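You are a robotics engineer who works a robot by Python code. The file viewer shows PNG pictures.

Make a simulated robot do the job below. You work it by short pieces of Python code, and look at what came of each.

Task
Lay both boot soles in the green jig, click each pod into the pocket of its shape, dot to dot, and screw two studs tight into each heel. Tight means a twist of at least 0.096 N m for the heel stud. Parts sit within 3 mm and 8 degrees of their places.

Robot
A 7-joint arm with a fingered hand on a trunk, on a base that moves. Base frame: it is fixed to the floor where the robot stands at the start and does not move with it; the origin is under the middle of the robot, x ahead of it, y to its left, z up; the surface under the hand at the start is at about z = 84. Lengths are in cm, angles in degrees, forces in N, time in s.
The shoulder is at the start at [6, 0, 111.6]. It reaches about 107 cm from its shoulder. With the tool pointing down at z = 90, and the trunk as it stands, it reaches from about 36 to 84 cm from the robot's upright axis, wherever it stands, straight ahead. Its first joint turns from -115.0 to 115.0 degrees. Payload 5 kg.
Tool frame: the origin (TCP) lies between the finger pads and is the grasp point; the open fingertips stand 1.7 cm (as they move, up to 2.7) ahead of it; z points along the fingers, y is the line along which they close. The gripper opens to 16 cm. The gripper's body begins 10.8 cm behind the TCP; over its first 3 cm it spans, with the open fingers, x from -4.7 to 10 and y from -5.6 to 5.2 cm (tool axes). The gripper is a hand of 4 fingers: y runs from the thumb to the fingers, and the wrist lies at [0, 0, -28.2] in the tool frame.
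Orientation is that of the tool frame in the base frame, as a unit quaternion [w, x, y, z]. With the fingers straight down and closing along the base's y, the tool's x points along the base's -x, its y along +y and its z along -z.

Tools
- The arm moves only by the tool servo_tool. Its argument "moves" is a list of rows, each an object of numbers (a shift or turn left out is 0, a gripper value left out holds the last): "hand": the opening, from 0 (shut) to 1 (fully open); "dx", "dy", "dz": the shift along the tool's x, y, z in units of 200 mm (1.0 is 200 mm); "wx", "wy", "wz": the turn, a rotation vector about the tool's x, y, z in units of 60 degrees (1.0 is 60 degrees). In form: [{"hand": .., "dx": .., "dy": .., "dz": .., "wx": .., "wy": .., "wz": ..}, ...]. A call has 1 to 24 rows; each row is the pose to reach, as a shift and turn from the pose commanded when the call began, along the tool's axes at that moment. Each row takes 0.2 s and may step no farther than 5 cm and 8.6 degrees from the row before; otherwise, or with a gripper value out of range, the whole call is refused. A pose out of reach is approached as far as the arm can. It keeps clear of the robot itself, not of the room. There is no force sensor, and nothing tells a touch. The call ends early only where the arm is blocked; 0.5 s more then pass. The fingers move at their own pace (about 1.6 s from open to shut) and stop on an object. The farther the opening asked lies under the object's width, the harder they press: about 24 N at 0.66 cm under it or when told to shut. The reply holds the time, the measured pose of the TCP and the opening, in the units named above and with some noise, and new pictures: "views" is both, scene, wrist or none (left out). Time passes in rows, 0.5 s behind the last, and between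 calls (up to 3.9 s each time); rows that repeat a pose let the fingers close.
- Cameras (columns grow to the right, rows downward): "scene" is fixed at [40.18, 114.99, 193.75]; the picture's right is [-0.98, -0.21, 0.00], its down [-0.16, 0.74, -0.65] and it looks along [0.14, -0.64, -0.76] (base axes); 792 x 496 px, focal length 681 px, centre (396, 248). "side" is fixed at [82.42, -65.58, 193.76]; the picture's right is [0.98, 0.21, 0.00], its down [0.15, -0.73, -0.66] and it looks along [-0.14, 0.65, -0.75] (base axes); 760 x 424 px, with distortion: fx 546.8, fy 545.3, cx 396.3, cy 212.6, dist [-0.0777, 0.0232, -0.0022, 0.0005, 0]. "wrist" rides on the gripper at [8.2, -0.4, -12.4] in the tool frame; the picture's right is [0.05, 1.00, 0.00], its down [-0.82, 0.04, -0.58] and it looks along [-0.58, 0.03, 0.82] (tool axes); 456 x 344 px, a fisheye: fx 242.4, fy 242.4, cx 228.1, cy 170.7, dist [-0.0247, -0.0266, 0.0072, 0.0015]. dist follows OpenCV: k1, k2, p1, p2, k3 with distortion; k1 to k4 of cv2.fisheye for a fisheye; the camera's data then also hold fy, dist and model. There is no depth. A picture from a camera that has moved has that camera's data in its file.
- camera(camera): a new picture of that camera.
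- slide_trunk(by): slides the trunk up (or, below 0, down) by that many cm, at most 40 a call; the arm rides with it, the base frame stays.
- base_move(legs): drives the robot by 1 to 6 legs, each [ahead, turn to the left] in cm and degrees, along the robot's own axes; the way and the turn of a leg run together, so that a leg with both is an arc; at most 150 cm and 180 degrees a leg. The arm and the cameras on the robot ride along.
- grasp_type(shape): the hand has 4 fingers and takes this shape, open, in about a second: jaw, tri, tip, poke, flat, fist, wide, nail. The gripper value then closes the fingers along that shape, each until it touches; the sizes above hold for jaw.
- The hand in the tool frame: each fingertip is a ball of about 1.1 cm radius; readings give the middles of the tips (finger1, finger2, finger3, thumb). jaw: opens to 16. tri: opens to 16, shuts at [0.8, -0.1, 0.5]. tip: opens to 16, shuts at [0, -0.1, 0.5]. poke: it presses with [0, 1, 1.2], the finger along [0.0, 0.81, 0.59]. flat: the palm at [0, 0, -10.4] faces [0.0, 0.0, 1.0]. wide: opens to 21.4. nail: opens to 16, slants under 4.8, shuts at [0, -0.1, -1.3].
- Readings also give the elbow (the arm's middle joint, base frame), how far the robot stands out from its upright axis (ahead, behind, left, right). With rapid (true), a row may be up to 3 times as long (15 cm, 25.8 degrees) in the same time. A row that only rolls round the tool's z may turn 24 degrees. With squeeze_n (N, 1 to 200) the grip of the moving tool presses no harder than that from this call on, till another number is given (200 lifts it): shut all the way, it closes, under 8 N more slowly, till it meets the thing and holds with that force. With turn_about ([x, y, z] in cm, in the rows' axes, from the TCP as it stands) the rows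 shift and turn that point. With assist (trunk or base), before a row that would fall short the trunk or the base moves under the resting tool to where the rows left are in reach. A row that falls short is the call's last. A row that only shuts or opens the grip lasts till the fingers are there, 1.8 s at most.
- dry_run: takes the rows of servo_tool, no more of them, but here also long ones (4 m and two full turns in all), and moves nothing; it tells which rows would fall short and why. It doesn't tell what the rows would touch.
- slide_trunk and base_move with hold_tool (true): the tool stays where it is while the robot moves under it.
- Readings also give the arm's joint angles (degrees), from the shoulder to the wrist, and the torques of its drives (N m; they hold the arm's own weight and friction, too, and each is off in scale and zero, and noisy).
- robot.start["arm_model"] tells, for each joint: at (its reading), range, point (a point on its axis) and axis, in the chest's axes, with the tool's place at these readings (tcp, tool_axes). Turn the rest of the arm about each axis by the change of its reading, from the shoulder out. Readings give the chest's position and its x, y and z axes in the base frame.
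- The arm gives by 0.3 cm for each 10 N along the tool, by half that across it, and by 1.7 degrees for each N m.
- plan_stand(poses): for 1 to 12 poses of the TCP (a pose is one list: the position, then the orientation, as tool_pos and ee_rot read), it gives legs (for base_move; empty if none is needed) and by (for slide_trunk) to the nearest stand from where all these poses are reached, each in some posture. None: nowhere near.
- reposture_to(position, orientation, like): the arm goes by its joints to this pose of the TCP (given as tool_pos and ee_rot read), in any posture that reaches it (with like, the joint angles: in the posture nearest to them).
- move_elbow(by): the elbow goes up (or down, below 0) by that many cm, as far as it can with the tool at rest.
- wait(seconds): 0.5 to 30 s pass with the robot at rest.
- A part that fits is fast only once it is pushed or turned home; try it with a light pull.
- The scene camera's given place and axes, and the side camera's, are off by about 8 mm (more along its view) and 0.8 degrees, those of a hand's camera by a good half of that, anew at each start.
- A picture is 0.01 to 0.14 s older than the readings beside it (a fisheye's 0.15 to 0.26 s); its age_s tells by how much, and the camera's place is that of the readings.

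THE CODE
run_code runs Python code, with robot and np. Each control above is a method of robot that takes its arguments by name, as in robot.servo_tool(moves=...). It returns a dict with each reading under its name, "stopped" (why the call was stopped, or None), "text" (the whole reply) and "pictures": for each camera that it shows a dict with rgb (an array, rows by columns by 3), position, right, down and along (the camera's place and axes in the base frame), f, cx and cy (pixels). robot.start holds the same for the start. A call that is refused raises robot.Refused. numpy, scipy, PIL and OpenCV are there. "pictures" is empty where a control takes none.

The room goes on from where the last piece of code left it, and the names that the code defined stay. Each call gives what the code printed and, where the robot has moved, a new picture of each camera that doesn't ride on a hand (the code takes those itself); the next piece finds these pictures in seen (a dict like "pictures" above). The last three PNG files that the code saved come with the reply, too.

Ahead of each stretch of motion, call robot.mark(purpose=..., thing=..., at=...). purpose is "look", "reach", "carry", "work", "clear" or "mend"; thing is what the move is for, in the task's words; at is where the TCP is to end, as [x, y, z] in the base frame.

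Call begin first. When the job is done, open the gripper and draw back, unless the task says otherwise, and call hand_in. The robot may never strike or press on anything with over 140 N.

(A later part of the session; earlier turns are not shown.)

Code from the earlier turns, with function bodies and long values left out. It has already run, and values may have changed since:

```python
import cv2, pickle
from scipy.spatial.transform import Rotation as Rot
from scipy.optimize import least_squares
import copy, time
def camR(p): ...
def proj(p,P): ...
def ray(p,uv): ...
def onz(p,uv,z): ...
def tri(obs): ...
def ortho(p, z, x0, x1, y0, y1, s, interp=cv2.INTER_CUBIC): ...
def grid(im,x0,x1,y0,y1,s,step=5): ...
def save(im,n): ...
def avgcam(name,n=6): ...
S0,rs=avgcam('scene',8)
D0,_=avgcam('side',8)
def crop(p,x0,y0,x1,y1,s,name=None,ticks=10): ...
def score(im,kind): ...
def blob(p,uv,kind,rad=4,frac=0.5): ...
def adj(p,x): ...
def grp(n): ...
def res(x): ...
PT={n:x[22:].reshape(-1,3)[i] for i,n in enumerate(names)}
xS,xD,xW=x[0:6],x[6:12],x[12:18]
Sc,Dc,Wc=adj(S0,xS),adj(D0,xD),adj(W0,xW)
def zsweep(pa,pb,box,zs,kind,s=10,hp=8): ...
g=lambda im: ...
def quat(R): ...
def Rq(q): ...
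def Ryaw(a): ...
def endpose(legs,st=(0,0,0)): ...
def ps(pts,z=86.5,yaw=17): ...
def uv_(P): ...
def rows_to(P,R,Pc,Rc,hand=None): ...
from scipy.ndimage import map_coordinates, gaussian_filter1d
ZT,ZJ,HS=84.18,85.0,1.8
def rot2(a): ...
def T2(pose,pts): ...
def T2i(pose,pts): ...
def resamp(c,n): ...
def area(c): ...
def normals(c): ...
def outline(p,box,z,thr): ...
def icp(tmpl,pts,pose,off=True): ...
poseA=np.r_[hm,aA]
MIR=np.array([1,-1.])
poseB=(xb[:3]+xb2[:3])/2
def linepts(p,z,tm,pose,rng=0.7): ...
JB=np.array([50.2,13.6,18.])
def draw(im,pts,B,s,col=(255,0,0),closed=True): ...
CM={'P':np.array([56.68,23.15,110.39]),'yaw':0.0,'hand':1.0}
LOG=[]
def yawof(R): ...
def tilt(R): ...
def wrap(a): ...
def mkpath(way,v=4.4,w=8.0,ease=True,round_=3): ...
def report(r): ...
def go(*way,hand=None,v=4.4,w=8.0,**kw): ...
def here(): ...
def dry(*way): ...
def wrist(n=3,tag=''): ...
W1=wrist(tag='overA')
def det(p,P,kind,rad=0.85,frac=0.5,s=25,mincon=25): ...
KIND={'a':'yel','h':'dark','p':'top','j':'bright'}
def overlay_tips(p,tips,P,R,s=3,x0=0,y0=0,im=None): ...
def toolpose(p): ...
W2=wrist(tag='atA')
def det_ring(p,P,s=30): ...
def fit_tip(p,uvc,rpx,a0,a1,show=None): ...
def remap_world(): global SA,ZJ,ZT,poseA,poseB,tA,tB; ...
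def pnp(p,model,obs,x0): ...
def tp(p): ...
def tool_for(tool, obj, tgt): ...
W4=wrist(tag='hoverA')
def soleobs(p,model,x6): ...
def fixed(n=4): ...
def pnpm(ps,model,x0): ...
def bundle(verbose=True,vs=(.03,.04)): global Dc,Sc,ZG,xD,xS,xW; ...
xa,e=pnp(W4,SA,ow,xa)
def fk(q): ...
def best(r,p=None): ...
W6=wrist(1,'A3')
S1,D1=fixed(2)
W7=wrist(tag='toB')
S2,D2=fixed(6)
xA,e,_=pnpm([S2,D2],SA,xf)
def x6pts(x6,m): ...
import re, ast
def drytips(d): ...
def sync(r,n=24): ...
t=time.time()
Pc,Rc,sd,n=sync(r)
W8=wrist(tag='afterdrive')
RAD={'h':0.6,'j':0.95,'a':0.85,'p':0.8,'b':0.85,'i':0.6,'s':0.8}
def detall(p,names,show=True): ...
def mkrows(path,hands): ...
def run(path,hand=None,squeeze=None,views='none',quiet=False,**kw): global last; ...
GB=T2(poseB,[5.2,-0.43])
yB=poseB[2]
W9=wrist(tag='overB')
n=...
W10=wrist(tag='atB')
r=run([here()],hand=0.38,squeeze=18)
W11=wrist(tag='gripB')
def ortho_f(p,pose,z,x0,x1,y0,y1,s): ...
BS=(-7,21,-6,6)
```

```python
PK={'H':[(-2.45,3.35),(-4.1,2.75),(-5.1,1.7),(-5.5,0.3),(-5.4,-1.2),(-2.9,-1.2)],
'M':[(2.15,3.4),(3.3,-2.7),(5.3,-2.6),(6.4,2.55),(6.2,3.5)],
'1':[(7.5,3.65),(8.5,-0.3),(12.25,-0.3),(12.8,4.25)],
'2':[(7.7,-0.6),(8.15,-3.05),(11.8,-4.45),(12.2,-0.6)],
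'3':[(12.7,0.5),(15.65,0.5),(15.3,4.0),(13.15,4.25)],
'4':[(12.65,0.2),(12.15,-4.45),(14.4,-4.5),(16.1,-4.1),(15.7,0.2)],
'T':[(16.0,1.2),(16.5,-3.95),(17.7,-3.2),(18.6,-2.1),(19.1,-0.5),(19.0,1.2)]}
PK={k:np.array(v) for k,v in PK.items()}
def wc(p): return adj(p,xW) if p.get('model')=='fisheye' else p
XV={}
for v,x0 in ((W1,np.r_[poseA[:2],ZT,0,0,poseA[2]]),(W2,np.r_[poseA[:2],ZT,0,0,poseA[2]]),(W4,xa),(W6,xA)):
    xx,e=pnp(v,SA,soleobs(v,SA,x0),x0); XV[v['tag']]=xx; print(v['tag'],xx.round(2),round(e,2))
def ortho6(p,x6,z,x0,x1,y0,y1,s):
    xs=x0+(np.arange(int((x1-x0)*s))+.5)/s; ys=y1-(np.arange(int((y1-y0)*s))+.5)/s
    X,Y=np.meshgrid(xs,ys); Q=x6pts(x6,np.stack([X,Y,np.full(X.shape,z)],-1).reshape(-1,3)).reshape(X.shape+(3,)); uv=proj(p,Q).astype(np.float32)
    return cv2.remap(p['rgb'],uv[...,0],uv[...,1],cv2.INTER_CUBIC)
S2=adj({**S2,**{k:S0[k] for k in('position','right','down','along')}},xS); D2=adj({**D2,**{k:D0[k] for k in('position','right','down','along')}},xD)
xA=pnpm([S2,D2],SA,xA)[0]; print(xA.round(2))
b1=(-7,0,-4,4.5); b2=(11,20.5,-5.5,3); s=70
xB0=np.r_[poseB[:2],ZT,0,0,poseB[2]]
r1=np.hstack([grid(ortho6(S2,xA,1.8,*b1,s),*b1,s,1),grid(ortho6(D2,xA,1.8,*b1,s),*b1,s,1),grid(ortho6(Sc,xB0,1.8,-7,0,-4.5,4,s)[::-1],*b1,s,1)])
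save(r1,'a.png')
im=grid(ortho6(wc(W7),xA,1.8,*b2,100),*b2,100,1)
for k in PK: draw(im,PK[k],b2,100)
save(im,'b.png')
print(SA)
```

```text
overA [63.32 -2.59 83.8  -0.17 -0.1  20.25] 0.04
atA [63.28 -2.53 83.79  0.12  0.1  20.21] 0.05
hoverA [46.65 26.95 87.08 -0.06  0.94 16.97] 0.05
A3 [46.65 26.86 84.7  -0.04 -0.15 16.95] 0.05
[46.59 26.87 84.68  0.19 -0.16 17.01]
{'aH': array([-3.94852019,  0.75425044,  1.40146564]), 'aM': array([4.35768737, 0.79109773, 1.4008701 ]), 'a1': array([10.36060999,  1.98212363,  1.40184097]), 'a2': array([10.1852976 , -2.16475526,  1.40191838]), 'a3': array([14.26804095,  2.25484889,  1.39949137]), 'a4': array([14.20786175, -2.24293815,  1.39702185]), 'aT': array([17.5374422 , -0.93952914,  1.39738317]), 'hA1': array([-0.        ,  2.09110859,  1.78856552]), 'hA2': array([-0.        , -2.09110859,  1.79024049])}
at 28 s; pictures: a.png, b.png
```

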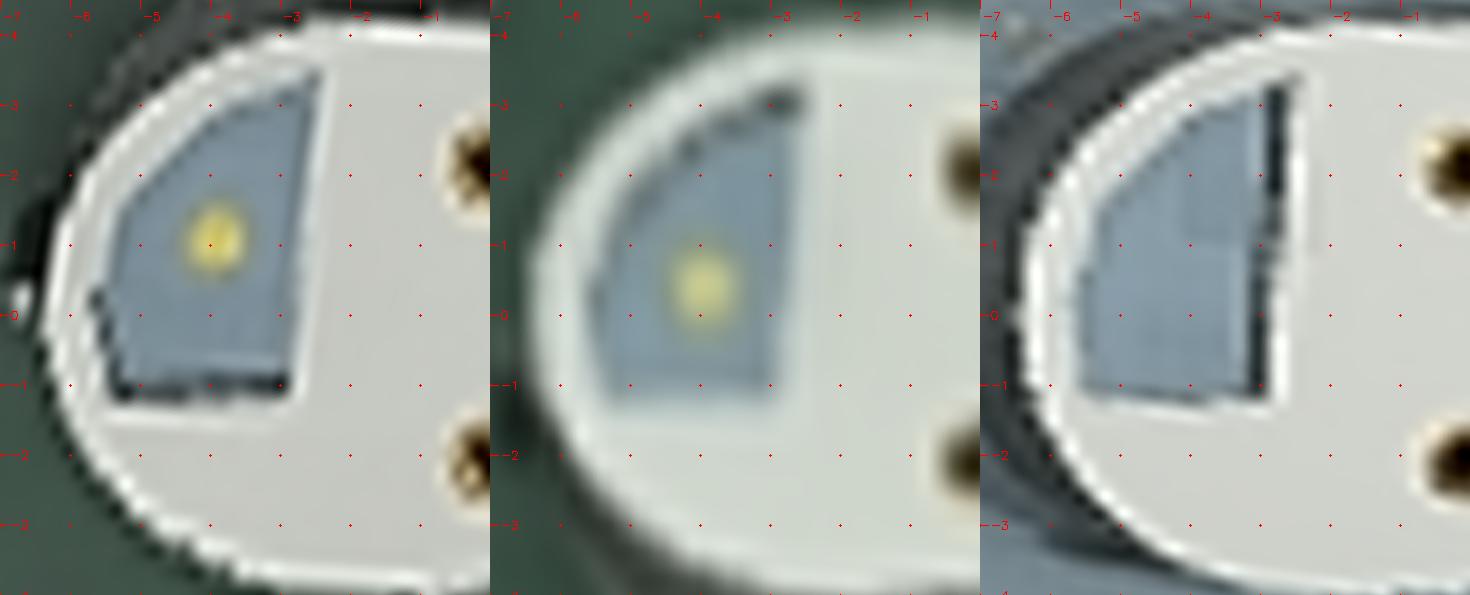

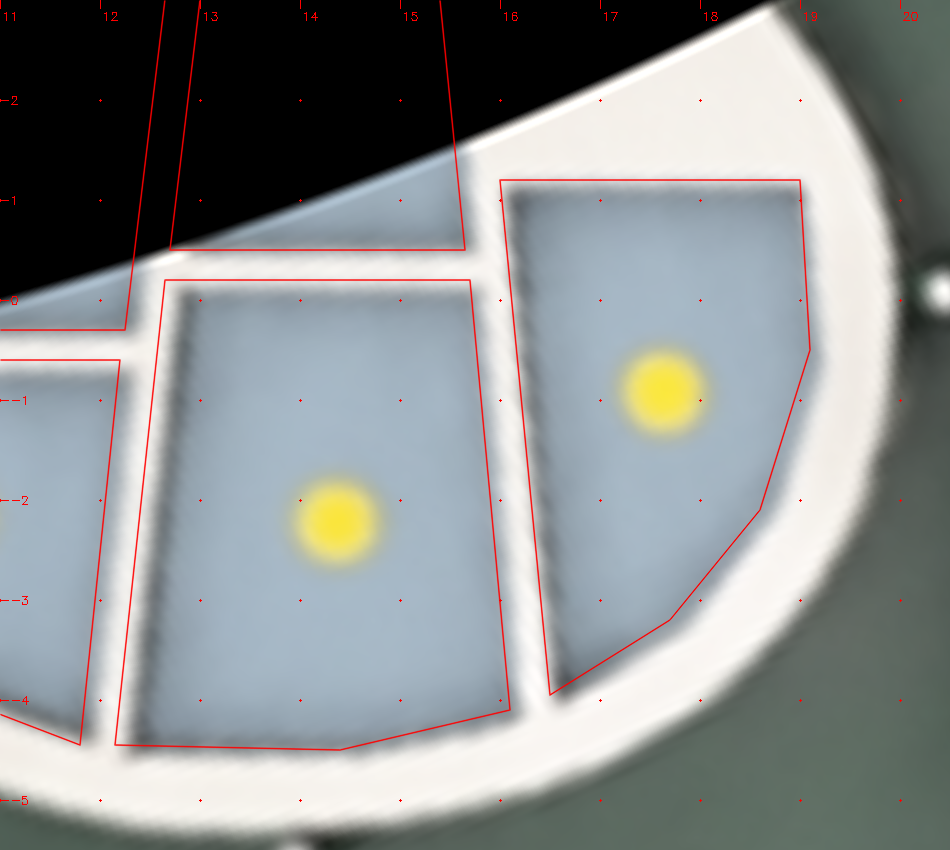

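```python
from scipy.ndimage import spline_filter
def esamp(poly,step=0.25,m=0.3):
    out=[]
    for i in range(len(poly)):
        a,b=poly[i],poly[(i+1)%len(poly)]; L=np.linalg.norm(b-a); mm=min(m,L*0.3); n=max(2,int((L-2*mm)/step)+1)
        out+=[(i,t) for t in np.linspace(mm/L,1-mm/L,n)]
    o=np.array(out); return o[:,0].astype(int),o[:,1]
def epts(poly,i,t):
    a,b=poly[i],poly[(i+1)%len(poly)]; d=b-a; d=d/np.linalg.norm(d,axis=1)[:,None]
    return a+(b-a)*t[:,None],d,np.stack([d[:,1],-d[:,0]],1)*np.sign(area(poly))
def z3(a,z): return np.c_[a,np.broadcast_to(z,(len(a),))]
def emeas(p,img,X,Tn,Nn,rng,mincon,sig=0.6):
    # X,Tn,Nn world points, tangents, outward normals; finds the rise of img along +N
    u=proj(p,X); t=proj(p,X+0.01*Tn)-u; t/=np.linalg.norm(t,axis=1)[:,None]; n=np.stack([t[:,1],-t[:,0]],1)
    dn=np.sum((proj(p,X+0.01*Nn)-u)*n,1)/0.01; n*=np.sign(dn)[:,None]
    s=np.arange(-rng-2,rng+2.01,0.1); U=u[:,None]+n[:,None]*s[None,:,None]
    v=sum(map_coordinates(img,[U[...,1]+k*t[:,1:2],U[...,0]+k*t[:,0:1]],order=3,mode='nearest') for k in(-.7,0,.7))/3
    gr=gaussian_filter1d(v,sig*10,axis=1,order=1,mode='nearest')*10; gg=np.where(np.abs(s)<=rng,gr,-1e9); j=gg.argmax(1); st=gg.max(1)
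    H,Wd=img.shape; ok=(st>mincon)&(np.abs(s[j])<rng-0.05)&(u[:,0]>4)&(u[:,0]<Wd-5)&(u[:,1]>4)&(u[:,1]<H-5)
    if p.get('model')=='fisheye': ok&=(np.hypot(u[:,0]-228,u[:,1]-171)<238)
    return u+n*s[j][:,None],n,ok,np.abs(dn),st
def R6(x6): return Rot.from_euler('xyz',x6[3:],degrees=True)
def mirp(poly,side): return poly if side=='A' else poly*MIR
def pocket_meas(p,x6,side,rng,keys=None):
    q=wc(p); o=[]; R=R6(x6); img=np.log(p['rgb'][...,0].clip(0)+60)*200
    for k in (keys or PK):
        poly=mirp(PK[k],side); i,t=esamp(poly); X,Tn,Nn=epts(poly,i,t)
        u,n,ok,sc,st=emeas(q,img,x6pts(x6,z3(X,HS)),R.apply(z3(Tn,0)),R.apply(z3(Nn,0)),rng,9)
        o.append((k,i[ok],t[ok],u[ok],n[ok]))
    return o
def pocket_res(p,x6,side,ms,pk=None):
    pk=pk or PK; X=np.vstack([epts(mirp(pk[k],side),i,t)[0] for k,i,t,u,n in ms]); U=np.vstack([m[3] for m in ms]); N=np.vstack([m[4] for m in ms])
    return np.sum((proj(p,x6pts(x6,z3(X,HS)))-U)*N,1)
def fit_sole(ps,x6,side,rngs=(5,2.5,1.5),keys=None,free=(0,1,2,3,4,5)):
    x6=np.array(x6,float); free=list(free); qs=[wc(p) for p in ps]
    for rng in rngs:
        ms=[pocket_meas(p,x6,side,rng if p.get('model')=='fisheye' else min(rng,1.5),keys) for p in ps]
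        def f(y):
            x=x6.copy();x[free]=y; return np.concatenate([pocket_res(q,x,side,m) for q,m in zip(qs,ms)])
        s=least_squares(f,x6[free],loss='cauchy',f_scale=0.4); x6[free]=s.x
    return x6,np.median(np.abs(s.fun)).round(2),len(s.fun)
PV=[[W1,'A',XV['overA']],[W2,'A',XV['atA']],[W6,'A',XV['A3']],[S2,'A',xA.copy()],[D2,'A',xA.copy()],[W9,'B',xB0.copy()],[W10,'B',xB0.copy()],[Sc,'B',xB0.copy()],[Dc,'B',xB0.copy()],[W7,'A',xA.copy()]]
for e in PV[5:7]: e[2]=fit_sole([e[0]],e[2],e[1])[0]
PV[7][2]=PV[8][2]=fit_sole([Sc,Dc],xB0,'B',free=(0,1,5))[0]
PV[9][2]=fit_sole([W7],xA,'A',keys=['2','4','T'],free=(0,1,2,5))[0]
for it in range(3):
    MS=[pocket_meas(p,x,sd,2.0 if p.get('model')=='fisheye' else 1.2) for p,sd,x in PV]
    for k in PK:
        def f(y):
            pk={k:y.reshape(-1,2)}; r=[(y-PK[k].ravel())/0.5]
            for (p,sd,x),ms in zip(PV,MS):
                m=[a for a in ms if a[0]==k and len(a[1])]
                if m: r.append(pocket_res(wc(p),x,sd,m,pk))
            return np.concatenate(r)
        PK[k]=least_squares(f,PK[k].ravel(),loss='cauchy',f_scale=0.4).x.reshape(-1,2)
    for e in PV[5:7]: e[2]=fit_sole([e[0]],e[2],e[1],(1.5,))[0]
    PV[7][2]=PV[8][2]=fit_sole([Sc,Dc],PV[7][2],'B',(1.2,),free=(0,1,5))[0]
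    PV[9][2]=fit_sole([W7],PV[9][2],'A',(1.5,),keys=['2','4','T'],free=(0,1,2,5))[0]
def centroid(c):
    x,y=c.T; cr=x*np.roll(y,-1)-np.roll(x,-1)*y; return np.array([((x+np.roll(x,-1))*cr).sum(),((y+np.roll(y,-1))*cr).sum()])/(3*cr.sum())
for k in PK: print(k,PK[k].round(2).tolist(),centroid(PK[k]).round(2),SA['a'+k][:2].round(2))
for p,sd,x in PV: print(p.get('tag'),x.round(2),fit_sole([p],x,sd,(1.5,),free=(0,1,5)))
xb11=fit_sole([W11],PV[6][2],'B'); print(xb11)
```

```text
H [[-2.45, 3.39], [-3.95, 2.82], [-5.23, 1.66], [-5.71, 0.16], [-5.47, -1.25], [-2.88, -1.23]] [-3.98  0.75] [-3.95  0.75]
M [[2.13, 3.41], [3.33, -2.72], [5.33, -2.56], [6.42, 2.56], [6.19, 3.53]] [4.33 0.79] [4.36 0.79]
1 [[7.5, 3.68], [8.54, -0.29], [12.23, -0.3], [12.8, 4.29]] [10.31  1.98] [10.36  1.98]
2 [[7.71, -0.64], [8.18, -3.05], [11.78, -4.39], [12.21, -0.67]] [10.13 -2.15] [10.19 -2.16]
3 [[12.76, 0.52], [15.64, 0.53], [15.29, 4.03], [13.23, 4.28]] [14.21  2.24] [14.27  2.25]
4 [[12.71, 0.16], [12.18, -4.49], [14.57, -4.51], [16.09, -4.16], [15.67, 0.15]] [14.15 -2.25] [14.21 -2.24]
T [[15.99, 1.19], [16.53, -4.0], [17.79, -3.2], [18.69, -2.04], [19.13, -0.62], [18.94, 1.17]] [17.49 -0.92] [17.54 -0.94]
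overA [63.32 -2.59 83.8  -0.17 -0.1  20.25] (array([63.33157312, -2.58860306, 83.79795209, -0.16822981, -0.1045598 , 20.21912833]), np.float64(0.13), 345)
atA [63.28 -2.53 83.79  0.12  0.1  20.21] (array([63.2713831 , -2.53728865, 83.79120143,  0.12190472,  0.09730014, 20.23269876]), np.float64(0.18), 338)
A3 [46.65 26.86 84.7  -0.04 -0.15 16.95] (array([46.64443722, 26.86221149, 84.69516562, -0.04273647, -0.15227496, 16.93650118]), np.float64(0.18), 342)
None [46.59 26.87 84.68  0.19 -0.16 17.01] (array([46.62441265, 26.9032045 , 84.67895507,  0.19197268, -0.15945709, 17.02813174]), np.float64(0.19), 361)
None [46.59 26.87 84.68  0.19 -0.16 17.01] (array([46.64640641, 26.88436923, 84.67895507,  0.19197268, -0.15945709, 16.79325539]), np.float64(0.11), 361)
overB [ 84.76  35.82  84.     0.24   0.25 -76.95] (array([ 84.7604961 ,  35.81864385,  84.00202133,   0.24202405,   0.25484314, -76.9548443 ]), np.float64(0.1), 346)
atB [ 84.6   35.78  84.01   0.22   0.09 -76.87] (array([ 84.6001652 ,  35.78496791,  84.01080861,   0.2193513 ,   0.0851972 , -76.87225185]), np.float64(0.1), 343)
None [ 84.77  35.7   83.87   0.     0.   -76.77] (array([ 84.77654652,  35.68380383,  83.86726519,   0.        ,   0.        , -76.77448446]), np.float64(0.14), 361)
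None [ 84.77  35.7   83.87   0.     0.   -76.77] (array([ 84.75275014,  35.71964316,  83.86726519,   0.        ,   0.        , -76.78528584]), np.float64(0.15), 361)
toB [46.7  26.8  84.66  0.19 -0.16 17.23] (array([46.70665982, 26.79053838, 84.66241325,  0.19197268, -0.15945709, 17.25884632]), np.float64(0.11), 157)
(array([ 84.4197561 ,  35.72604872,  83.97260015,   0.12111034,   0.17019582, -77.46217873]), np.float64(0.1), 343)
at 28 s; pictures: none, as the robot has not moved
```

```python
xb=xb11[0]; tl=tp(W11); tg=tool_for(tl,xb[[0,1,2,5]],np.r_[JB[:2],ZJ,JB[2]]); print(tl.round(2),tg.round(2))
h=here(); way=[h+[0,0,8,0],tg+[1.5,1,7,-3],tg+[0,0,1.7,0]]
t=dry(*way); print(t)
assert 'every row' in t
robot.mark(purpose='carry',thing='plain boot sole',at=list(tg[:3]))
r=go(*way,v=3.5)
W12=wrist(tag='hoverB'); print(best(r,W12).round(2),tp(W12).round(2))
x0=np.r_[JB[:2]+tp(W12)[:2]-tg[:2],ZJ+tp(W12)[2]-tg[2],0,0,JB[2]]
xb=fit_sole([W12],x0,'B'); print(xb); xb=xb[0]
S3,D3=fixed(); print(fit_sole([S3,D3],xb,'B',(1.5,1.5,1.2)),JB.round(2),ZJ)
crop(W12,0,0,456,344,3,'a.png',ticks=20)
```

```text
[ 85.5   30.47  85.85 -77.03] [55.75 15.28 86.56 17.18]
every row is in reach
fingertips at the last pose, as now bent (base frame): [[51.6, 18.8, 87.7], [54.5, 19.4, 87.7], [57.2, 20.9, 87.7], [57.3, 10.4, 87.9]]
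t 32.0 cmd [55.75 15.28 88.26] 17.2 meas-cmd [ 0.05 -0.19 -0.08] 0.07 tilt [-0.49  0.16] grip 7.18 J [42.3, 10.1, 2.9, 141.5, -9.3, 33.5, -118.4] 
[55.78 15.12 88.13] [55.75 15.17 88.15 17.23]
(array([50.62464018, 13.70036069, 86.31086223,  0.05576029,  0.52264415, 16.92156311]), np.float64(0.1), 338)
(array([50.76124767, 13.65952729, 86.19619379, -0.20055577,  0.48385205, 17.03552984]), np.float64(0.2), 628) [50.59 13.82 16.75] 84.68726518798064
at 32 s; pictures: scene, side, a.png
```

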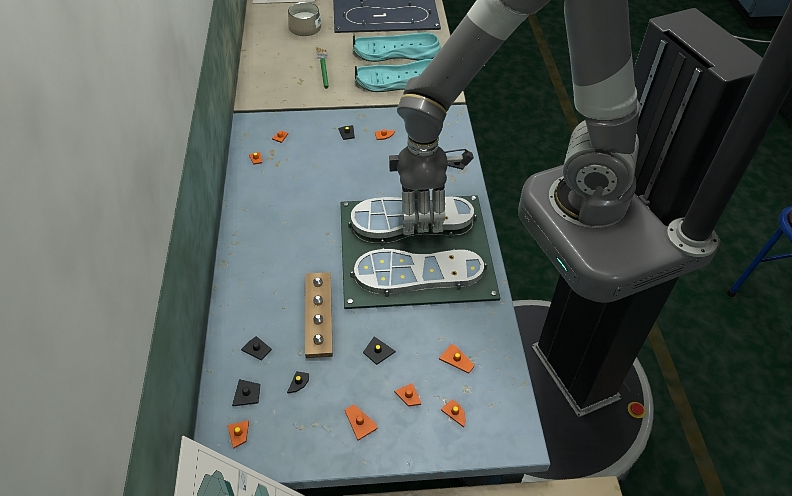

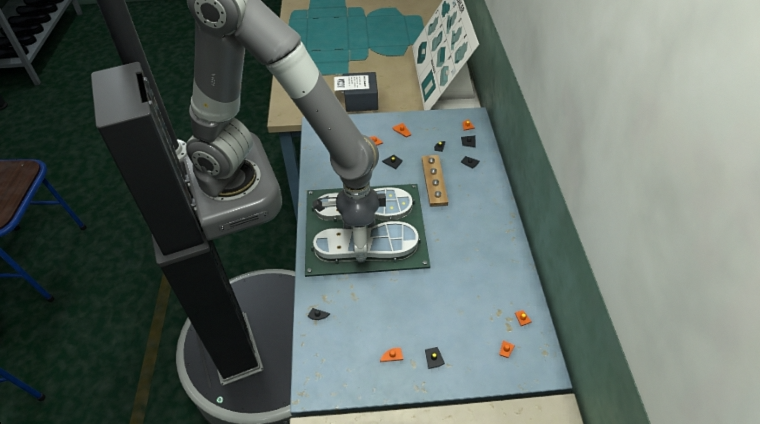

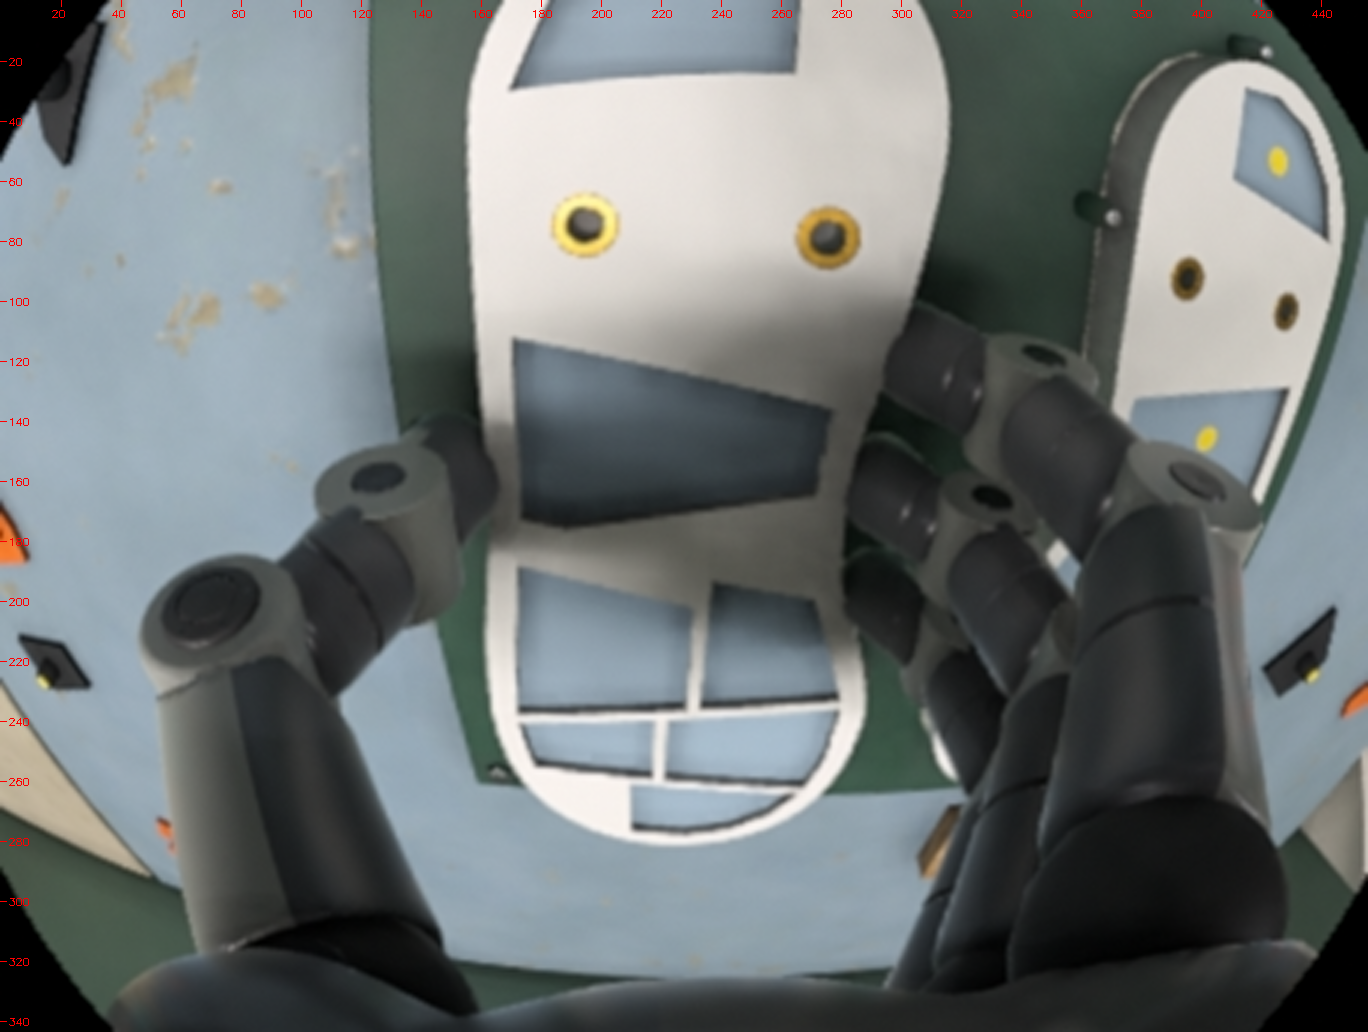

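```python
r=go((55.66,15.33,87.65,17.0),v=0.4)
print(best(r).round(2))
S3,D3=fixed(2); xb=fit_sole([S3,D3],xb+[0,0,-0.6,0,0,0],'B',(1.5,1.5,1.2)); print(xb,JB.round(2),ZJ); xb=xb[0]
```

```text
t 33.1 cmd [55.66 15.33 87.65] 17.0 meas-cmd [0.   0.05 0.04] 0.14 tilt [0.08 0.24] grip 7.18 J [42.1, 10.4, 3.0, 142.1, -8.8, 31.8, -117.7] 
[55.71 15.34 87.67]
(array([50.67737278, 13.88464738, 85.76574424, -0.28861306,  0.12614769, 17.03054528]), np.float64(0.19), 636) [50.59 13.82 16.75] 84.68726518798064
at 33 s; pictures: scene, side
```

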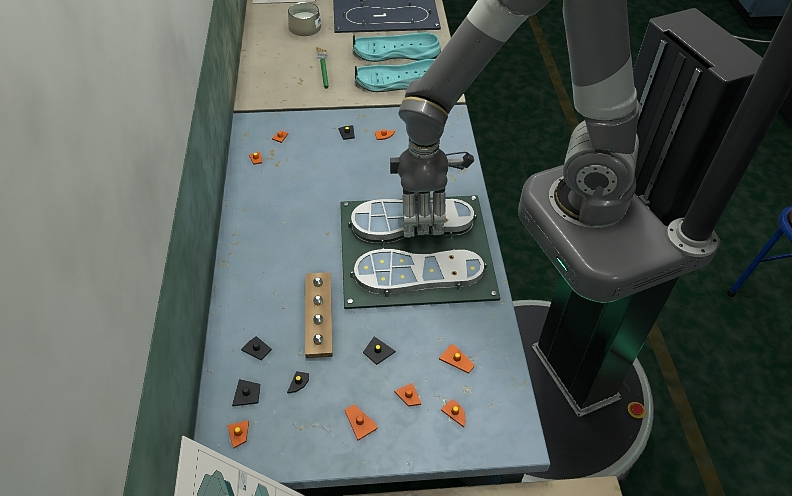

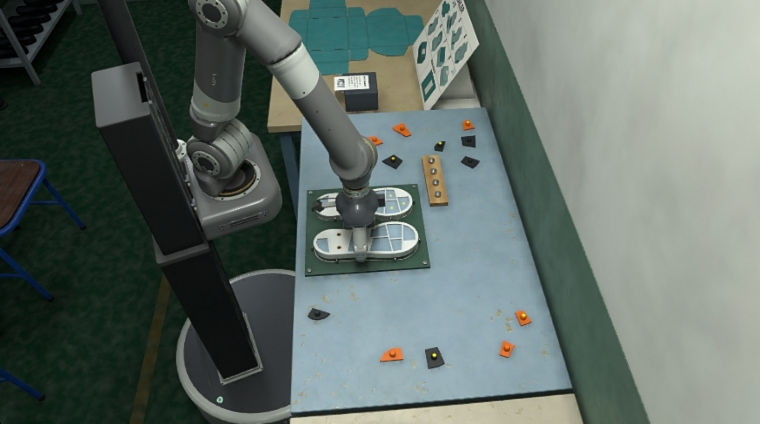

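```python
r=go((55.62,15.27,86.4,16.8),v=0.45)
W13=wrist(2,'B3'); print(best(r,W13).round(2))
S3,D3=fixed(2); xb=fit_sole([S3,D3],xb+[0,0,-1.05,0,0,0],'B',(1.5,1.5,1.2)); print(xb,JB.round(2),ZJ); xb=xb[0]
crop(W13,0,0,456,344,3,'a.png',ticks=20)
```

```text
t 34.3 cmd [55.62 15.27 86.4 ] 16.8 meas-cmd [0.09 0.12 0.26] -0.12 tilt [-0.07  0.45] grip 7.17 J [42.2, 12.4, 3.0, 142.1, -8.0, 29.8, -117.0] 
[55.7  15.39 86.6 ]
(array([50.64615394, 13.93604871, 84.68085327, -0.02261176,  0.01722289, 16.45341977]), np.float64(0.2), 631) [50.59 13.82 16.75] 84.68726518798064
at 34 s; pictures: scene, side, a.png
```

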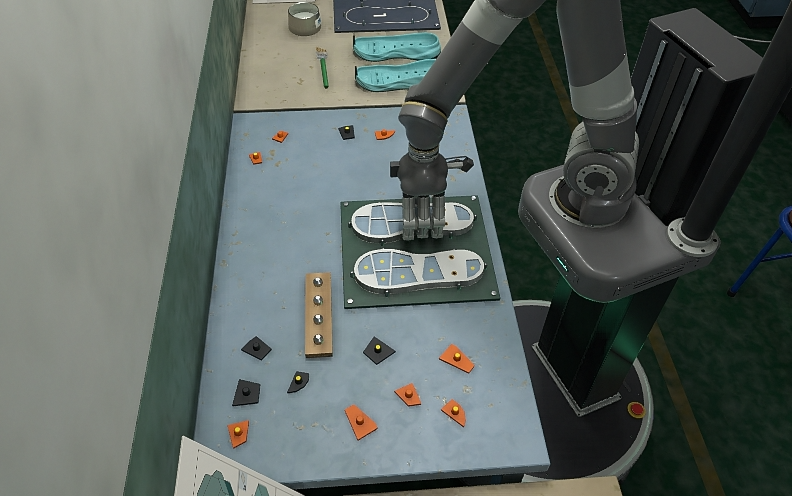

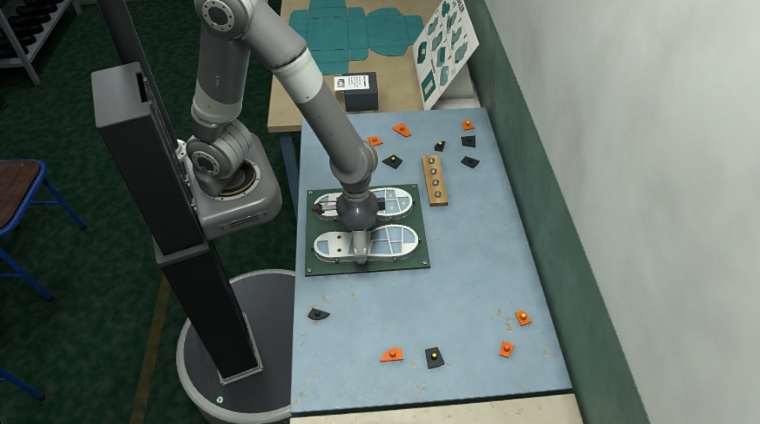

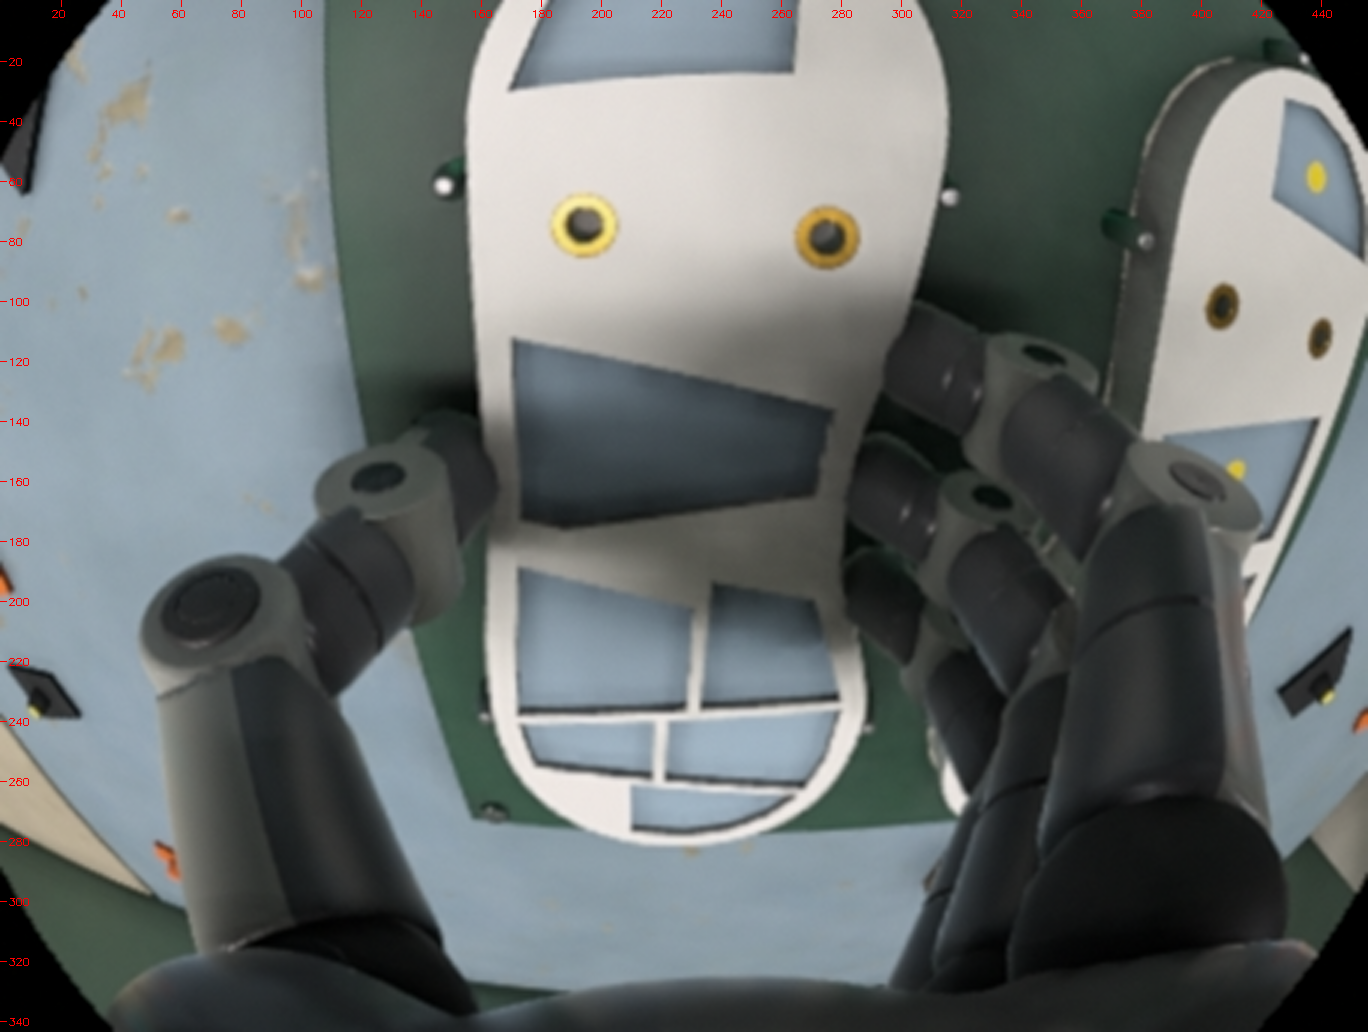

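```python
CEN={k:centroid(PK[k]) for k in PK}
def inset(poly,c):
    n=len(poly); sg=np.sign(area(poly)); d=np.roll(poly,-1,0)-poly; d/=np.linalg.norm(d,axis=1)[:,None]; N=np.stack([d[:,1],-d[:,0]],1)*sg
    off=np.sum(N*poly,1)-c
    return np.array([np.linalg.solve([N[i-1],N[i]],[off[i-1],off[i]]) for i in range(n)])
def podpoly(name,c=0.08): return mirp(inset(PK[name[1]]-CEN[name[1]],c),name[0])
Sc,Dc=adj(S0,xS),adj(D0,xD)
S1=adj({**S1,**{k:S0[k] for k in('position','right','down','along')}},xS)
approx={'p1':(40.7,57.6),'p2':(42.1,46.9),'p3':(56.8,48.5),'p4':(69.1,58),'p5':(76,69.7),'p6':(97.3,3.3),'p7':(78.9,-10.8),
'q1':(69.8,-12),'q2':(56.5,63.5),'q3':(77.5,62.5),'q4':(50.6,-5.6),'q5':(49.3,56.3),'q6':(94.4,-5.5),'q7':(79,53.2)}
TP=0.4
def polymask(poly,b,s):
    m=np.zeros((int((b[3]-b[2])*s),int((b[1]-b[0])*s)),np.uint8); q=np.stack([(poly[:,0]-b[0])*s-.5,(b[3]-poly[:,1])*s-.5],1)
    cv2.fillPoly(m,[(q*16).astype(np.int32)],1,8,4); return m
POD={}
for n,c in approx.items():
    b=(c[0]-4.5,c[0]+4.5001,c[1]-4.5,c[1]+4.5001); s=15
    o=ortho(S3,ZT+0.25,*b,s)[...,2]; m=(o<0.68*np.median(o)).astype(np.uint8); k,l,st,ce=cv2.connectedComponentsWithStats(m); i=1+np.argmax(st[1:,4]); m=(l==i).astype(np.uint8)
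    cs,_=cv2.findContours(m,cv2.RETR_EXTERNAL,cv2.CHAIN_APPROX_NONE); m[:]=0; cv2.fillPoly(m,[max(cs,key=cv2.contourArea)],1); yy,xx=np.nonzero(m); cc=np.array([b[0]+(xx.mean()+.5)/s,b[3]-(yy.mean()+.5)/s])
    res_=[]
    for sd in 'AB':
        for k in PK:
            pp=podpoly(sd+k,0.0); bst=max(((lambda q:(q&m).sum()/(q|m).sum())(polymask(T2(np.r_[cc,a],pp),b,s)),a) for a in range(-180,180,3))
            res_.append((round(bst[0],3),sd+k,bst[1]))
    res_.sort(reverse=True); print(n,cc.round(2),[(float(a),b_,c_) for a,b_,c_ in res_[:3]])
    side='A' if n[0]=='p' else 'B'; bs=[q for q in res_ if q[1][0]==side][0]; POD[bs[1]]=np.r_[cc,ZT,0,0,bs[2]]
print(len(POD))
```

```text
p1 [40.94 57.71] [(0.939, 'AT', -123), (0.885, 'AH', 66), (0.838, 'A2', -21)]
p2 [42.3 47. ] [(0.971, 'AM', -117), (0.951, 'BM', 63), (0.738, 'B4', -120)]
p3 [56.96 48.52] [(0.971, 'A1', 147), (0.927, 'B1', -21), (0.769, 'B4', 54)]
p4 [69.37 58.05] [(0.944, 'AH', 3), (0.89, 'AT', 171), (0.811, 'BH', 144)]
p5 [76.35 69.74] [(0.95, 'A2', -57), (0.877, 'B2', -78), (0.824, 'AT', -159)]
p6 [97.51  3.22] [(0.86, 'A3', 33), (0.858, 'B3', -147), (0.808, 'AH', 48)]
p7 [ 79.01 -10.91] [(0.913, 'A4', 27), (0.892, 'B4', -156), (0.793, 'BM', 30)]
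q1 [ 69.96 -12.17] [(0.827, 'B2', 15), (0.825, 'B4', -63), (0.821, 'BT', 114)]
q2 [56.68 63.2 ] [(0.967, 'BM', -132), (0.952, 'AM', 48), (0.735, 'A4', -132)]
q3 [77.69 62.29] [(0.957, 'B1', 105), (0.922, 'A1', -87), (0.782, 'B4', 18)]
q4 [51.45 -5.41] [(0.474, 'BM', -69), (0.471, 'AM', -75), (0.425, 'B1', -162)]
q5 [49.49 56.3 ] [(0.951, 'B2', -57), (0.869, 'A2', -36), (0.823, 'BT', 45)]
q6 [94.45 -5.61] [(0.855, 'B3', -9), (0.853, 'A3', 168), (0.835, 'B2', 69)]
q7 [79.15 53.06] [(0.969, 'B4', -111), (0.937, 'A4', 66), (0.786, 'A1', -24)]
12
at 34 s; pictures: none, as the robot has not moved
```

```python
def refix(p,which): 
    base,xx=(S0,xS) if which=='S' else (D0,xD)
    return adj({**p,**{k:base[k] for k in('position','right','down','along')}},xx)
def podimg(p): return np.log(p['rgb'][...,2].clip(0)+60)*200
def pod_meas(p,name,x6,rng,c,mincon=8,mask=None):
    q=wc(p); poly=podpoly(name,c); i,t=esamp(poly,0.2,0.3); X,Tn,Nn=epts(poly,i,t); R=R6(x6)
    Nw=R.apply(z3(Nn,0)); Xw=x6pts(x6,z3(X,0)); z=np.where(np.sum((q['position']-Xw)*Nw,1)>0,0,TP)
    u,n,ok,sc,st=emeas(q,podimg(p),x6pts(x6,z3(X,z)),R.apply(z3(Tn,0)),Nw,rng,mincon)
    return i[ok],t[ok],z[ok],u[ok],n[ok]
def pod_res(q,name,x6,c,m):
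    i,t,z,u,n=m; X=epts(podpoly(name,c),i,t)[0]; return np.sum((proj(q,x6pts(x6,z3(X,z)))-u)*n,1)
def fit_pod(ps,name,x6,c=0.08,rngs=(2,1.5,1.0),free=(0,1,5),freec=False):
    x6=np.array(x6,float); free=list(free); qs=[wc(p) for p in ps]
    for rng in rngs:
        ms=[pod_meas(p,name,x6,rng,c) for p in ps]
        def f(y):
            x=x6.copy();x[free]=y[:-1]; return np.concatenate([pod_res(q,name,x,y[-1],m) for q,m in zip(qs,ms) if len(m[0])]+[[(y[-1]-c)*(0.01 if freec else 1000)]])
        s=least_squares(f,np.r_[x6[free],c],loss='cauchy',f_scale=0.4); x6[free]=s.x[:-1]; c=s.x[-1]
    return x6,round(c,3),np.mean(np.minimum(np.abs(s.fun),1)).round(2),len(s.fun)
IDS={'AT':'p1','AM':'p2','A1':'p3','AH':'p4','A2':'p5','A3':'p6','A4':'p7','BT':'q1','BM':'q2','B1':'q3','BH':'q4','B2':'q5','B3':'q6','B4':'q7'}
S2=refix(S2,'S');D2=refix(D2,'D');S1=refix(S1,'S');D1=refix(D1,'D')
tiles=[]
for name,n in IDS.items():
    c=approx[n]; b=(c[0]-4.5,c[0]+4.5001,c[1]-4.5,c[1]+4.5001); s=15
    pS=S1 if c[1]<10 else S3; pD=Dc if c[1]<10 else D3
    o=ortho(pS if c[1]>10 else pD,ZT+0.25,*b,s)[...,2]; m=(o<0.68*np.median(o)).astype(np.uint8); k,l,st,ce=cv2.connectedComponentsWithStats(m); i=1+np.argmax(st[1:,4]); m=(l==i).astype(np.uint8)
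    cs,_=cv2.findContours(m,cv2.RETR_EXTERNAL,cv2.CHAIN_APPROX_NONE); m[:]=0; cv2.fillPoly(m,[max(cs,key=cv2.contourArea)],1); yy,xx=np.nonzero(m); cc=np.array([b[0]+(xx.mean()+.5)/s,b[3]-(yy.mean()+.5)/s])
    pp=podpoly(name,0.0); an=np.arange(-180,180,3); io=np.array([(lambda q:(q&m).sum()/(q|m).sum())(polymask(T2(np.r_[cc,a],pp),b,s)) for a in an])
    pk=[i for i in np.argsort(-io) if io[i]>=io[i-1] and io[i]>=io[(i+1)%len(an)]][:2]
    fs=[fit_pod([pS,pD],name,np.r_[cc,ZT,0,0,an[i]],freec=True) for i in pk]
    POD[name]=fs[0][0]; print(name,io[pk].round(2),fs[0][0].round(2),fs[0][1:],'| alt',fs[1][0][5].round(),fs[1][2:], 'top',(PT[n][:2]-fs[0][0][:2]).round(2) if n in PT else '')
    for p in (pS,pD):
        im=np.ascontiguousarray(np.clip(ortho(p,ZT+TP,*b,22),0,255).astype(np.uint8)); draw(im,T2(fs[0][0][[0,1,5]],podpoly(name)),b,22,(0,255,0)); cv2.putText(im,name,(4,16),0,0.6,(255,255,255),1); tiles.append(im)
save(np.vstack([np.hstack(tiles[0:14:2]),np.hstack(tiles[1:14:2]),np.hstack(tiles[14::2]),np.hstack(tiles[15::2])]),'a.png')
```

```text
AT [0.94 0.7 ] [  40.92   57.69   83.87    0.      0.   -123.56] (np.float64(0.027), np.float64(0.09), 57) | alt 68.0 (np.float64(0.44), 35) top [-0.02  0.  ]
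AM [0.97 0.69] [  42.3    46.96   83.87    0.      0.   -117.8 ] (np.float64(0.051), np.float64(0.11), 78) | alt 39.0 (np.float64(0.31), 47) top [ 0. -0.]
A1 [0.97 0.83] [ 56.98  48.51  83.87   0.     0.   147.82] (np.float64(0.054), np.float64(0.12), 153) | alt -129.0 (np.float64(0.33), 112) top [0.   0.02]
AH [0.94 0.74] [69.37 57.99 83.87  0.    0.    2.93] (np.float64(0.086), np.float64(0.18), 98) | alt -177.0 (np.float64(0.44), 78) top [-0.02  0.04]
A2 [0.95 0.76] [ 76.37  69.76  83.87   0.     0.   -56.98] (np.float64(0.033), np.float64(0.21), 119) | alt 103.0 (np.float64(0.36), 89) top [-0.04 -0.04]
A3 [0.89 0.81] [97.51  3.14 83.87  0.    0.   33.47] (np.float64(0.034), np.float64(0.19), 98) | alt -156.0 (np.float64(0.29), 83) top [-0.05  0.03]
A4 [0.96 0.84] [ 78.99 -10.93  83.87   0.     0.    25.93] (np.float64(0.056), np.float64(0.09), 131) | alt -143.0 (np.float64(0.29), 113) top [-0.01  0.01]
BT [0.94 0.69] [ 69.99 -12.19  83.87   0.     0.   113.09] (np.float64(0.031), np.float64(0.19), 111) | alt -77.0 (np.float64(0.44), 73) top 
BM [0.97 0.7 ] [  56.7    63.19   83.87    0.      0.   -132.09] (np.float64(0.033), np.float64(0.15), 159) | alt 25.0 (np.float64(0.37), 103) top 
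B1 [0.96 0.82] [ 77.7   62.26  83.87   0.     0.   104.03] (np.float64(0.046), np.float64(0.17), 157) | alt 20.0 (np.float64(0.39), 114) top 
BH [0.95 0.74] [50.76 -5.72 83.87  0.    0.   76.72] (np.float64(0.088), np.float64(0.17), 73) | alt -106.0 (np.float64(0.44), 64) top 
B2 [0.95 0.76] [ 49.48  56.25  83.87   0.     0.   -57.04] (np.float64(0.042), np.float64(0.14), 114) | alt 144.0 (np.float64(0.3), 100) top 
B3 [0.94 0.81] [ 94.43  -5.64  83.87   0.     0.   -14.63] (np.float64(0.043), np.float64(0.13), 101) | alt 172.0 (np.float64(0.32), 91) top 
B4 [0.97 0.84] [  79.15   53.04   83.87    0.      0.   -112.36] (np.float64(0.059), np.float64(0.13), 131) | alt 75.0 (np.float64(0.33), 113) top
at 34 s; pictures: a.png
```

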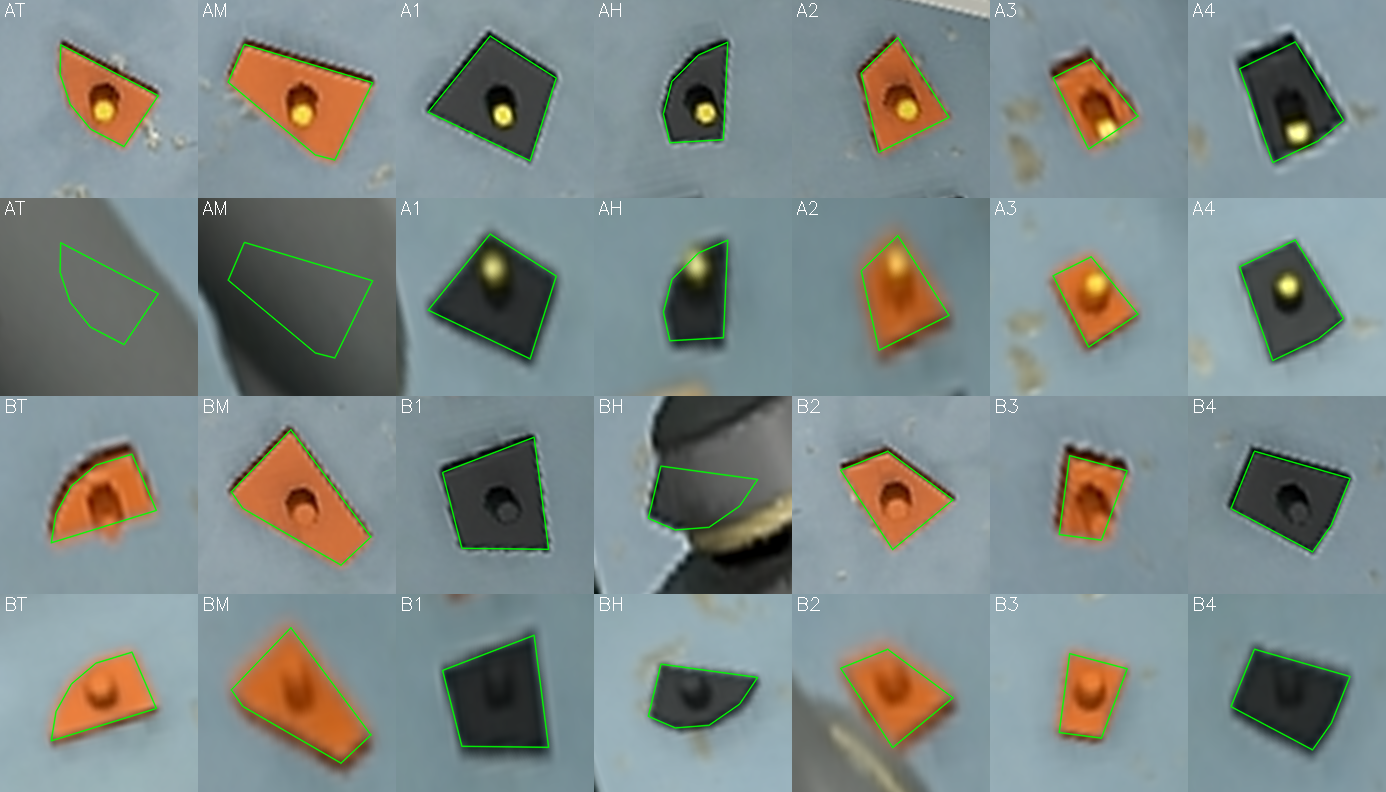

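```python
def ring(p,im,C,r,x0,y0,s,col=(0,255,0)):
    th=np.linspace(0,2*np.pi,40); uv=proj(wc(p),np.asarray(C)+r*np.stack([np.cos(th),np.sin(th),0*th],1))
    cv2.polylines(im,[((((uv-[x0,y0])+.5)*s-.5)*16).astype(np.int32)],True,col,1,cv2.LINE_AA,4)
def pline(p,im,X,x0,y0,s,col=(0,255,0),closed=True):
    uv=proj(wc(p),X); cv2.polylines(im,[((((uv-[x0,y0])+.5)*s-.5)*16).astype(np.int32)],closed,col,1,cv2.LINE_AA,4)
tl_=[]
for v,(x0,y0) in ((W2,(30,72)),(W1,(80,50))):
    xq=fit_pod([v],'BT',POD['BT'],c=0.05,rngs=(4,2,1.5),freec=True); print(xq); xq=xq[0]
    im=crop(v,x0,y0,x0+75,y0+75,9); raw=im.copy()
    ring(v,im,xq[:3]+[0,0,.4],0.7,x0,y0,9); ring(v,im,xq[:3]+[0,0,1.62],0.5,x0,y0,9)
    pline(v,im,x6pts(xq,z3(podpoly('BT',.05),.4)),x0,y0,9); tl_.append(np.vstack([raw,im]))
save(np.hstack(tl_),'a.png')
save(np.vstack([np.hstack([crop(W7,255,0,325,70,8),crop(W9,60,0,130,70,8)]),np.hstack([crop(W10,10,0,80,70,8),crop(W6,210,265,280,335,8)])]),'b.png')
crop(g(D3['rgb']),440,60,640,424,3,'c.png',ticks=20)
```

```text
(array([ 69.90627692, -12.02286237,  83.86726519,   0.        ,   0.        , 113.36625641]), np.float64(0.098), np.float64(0.15), 54)
(array([ 69.95603546, -12.08982685,  83.86726519,   0.        ,   0.        , 113.35465013]), np.float64(0.071), np.float64(0.08), 56)
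at 34 s; pictures: a.png, b.png, c.png
```

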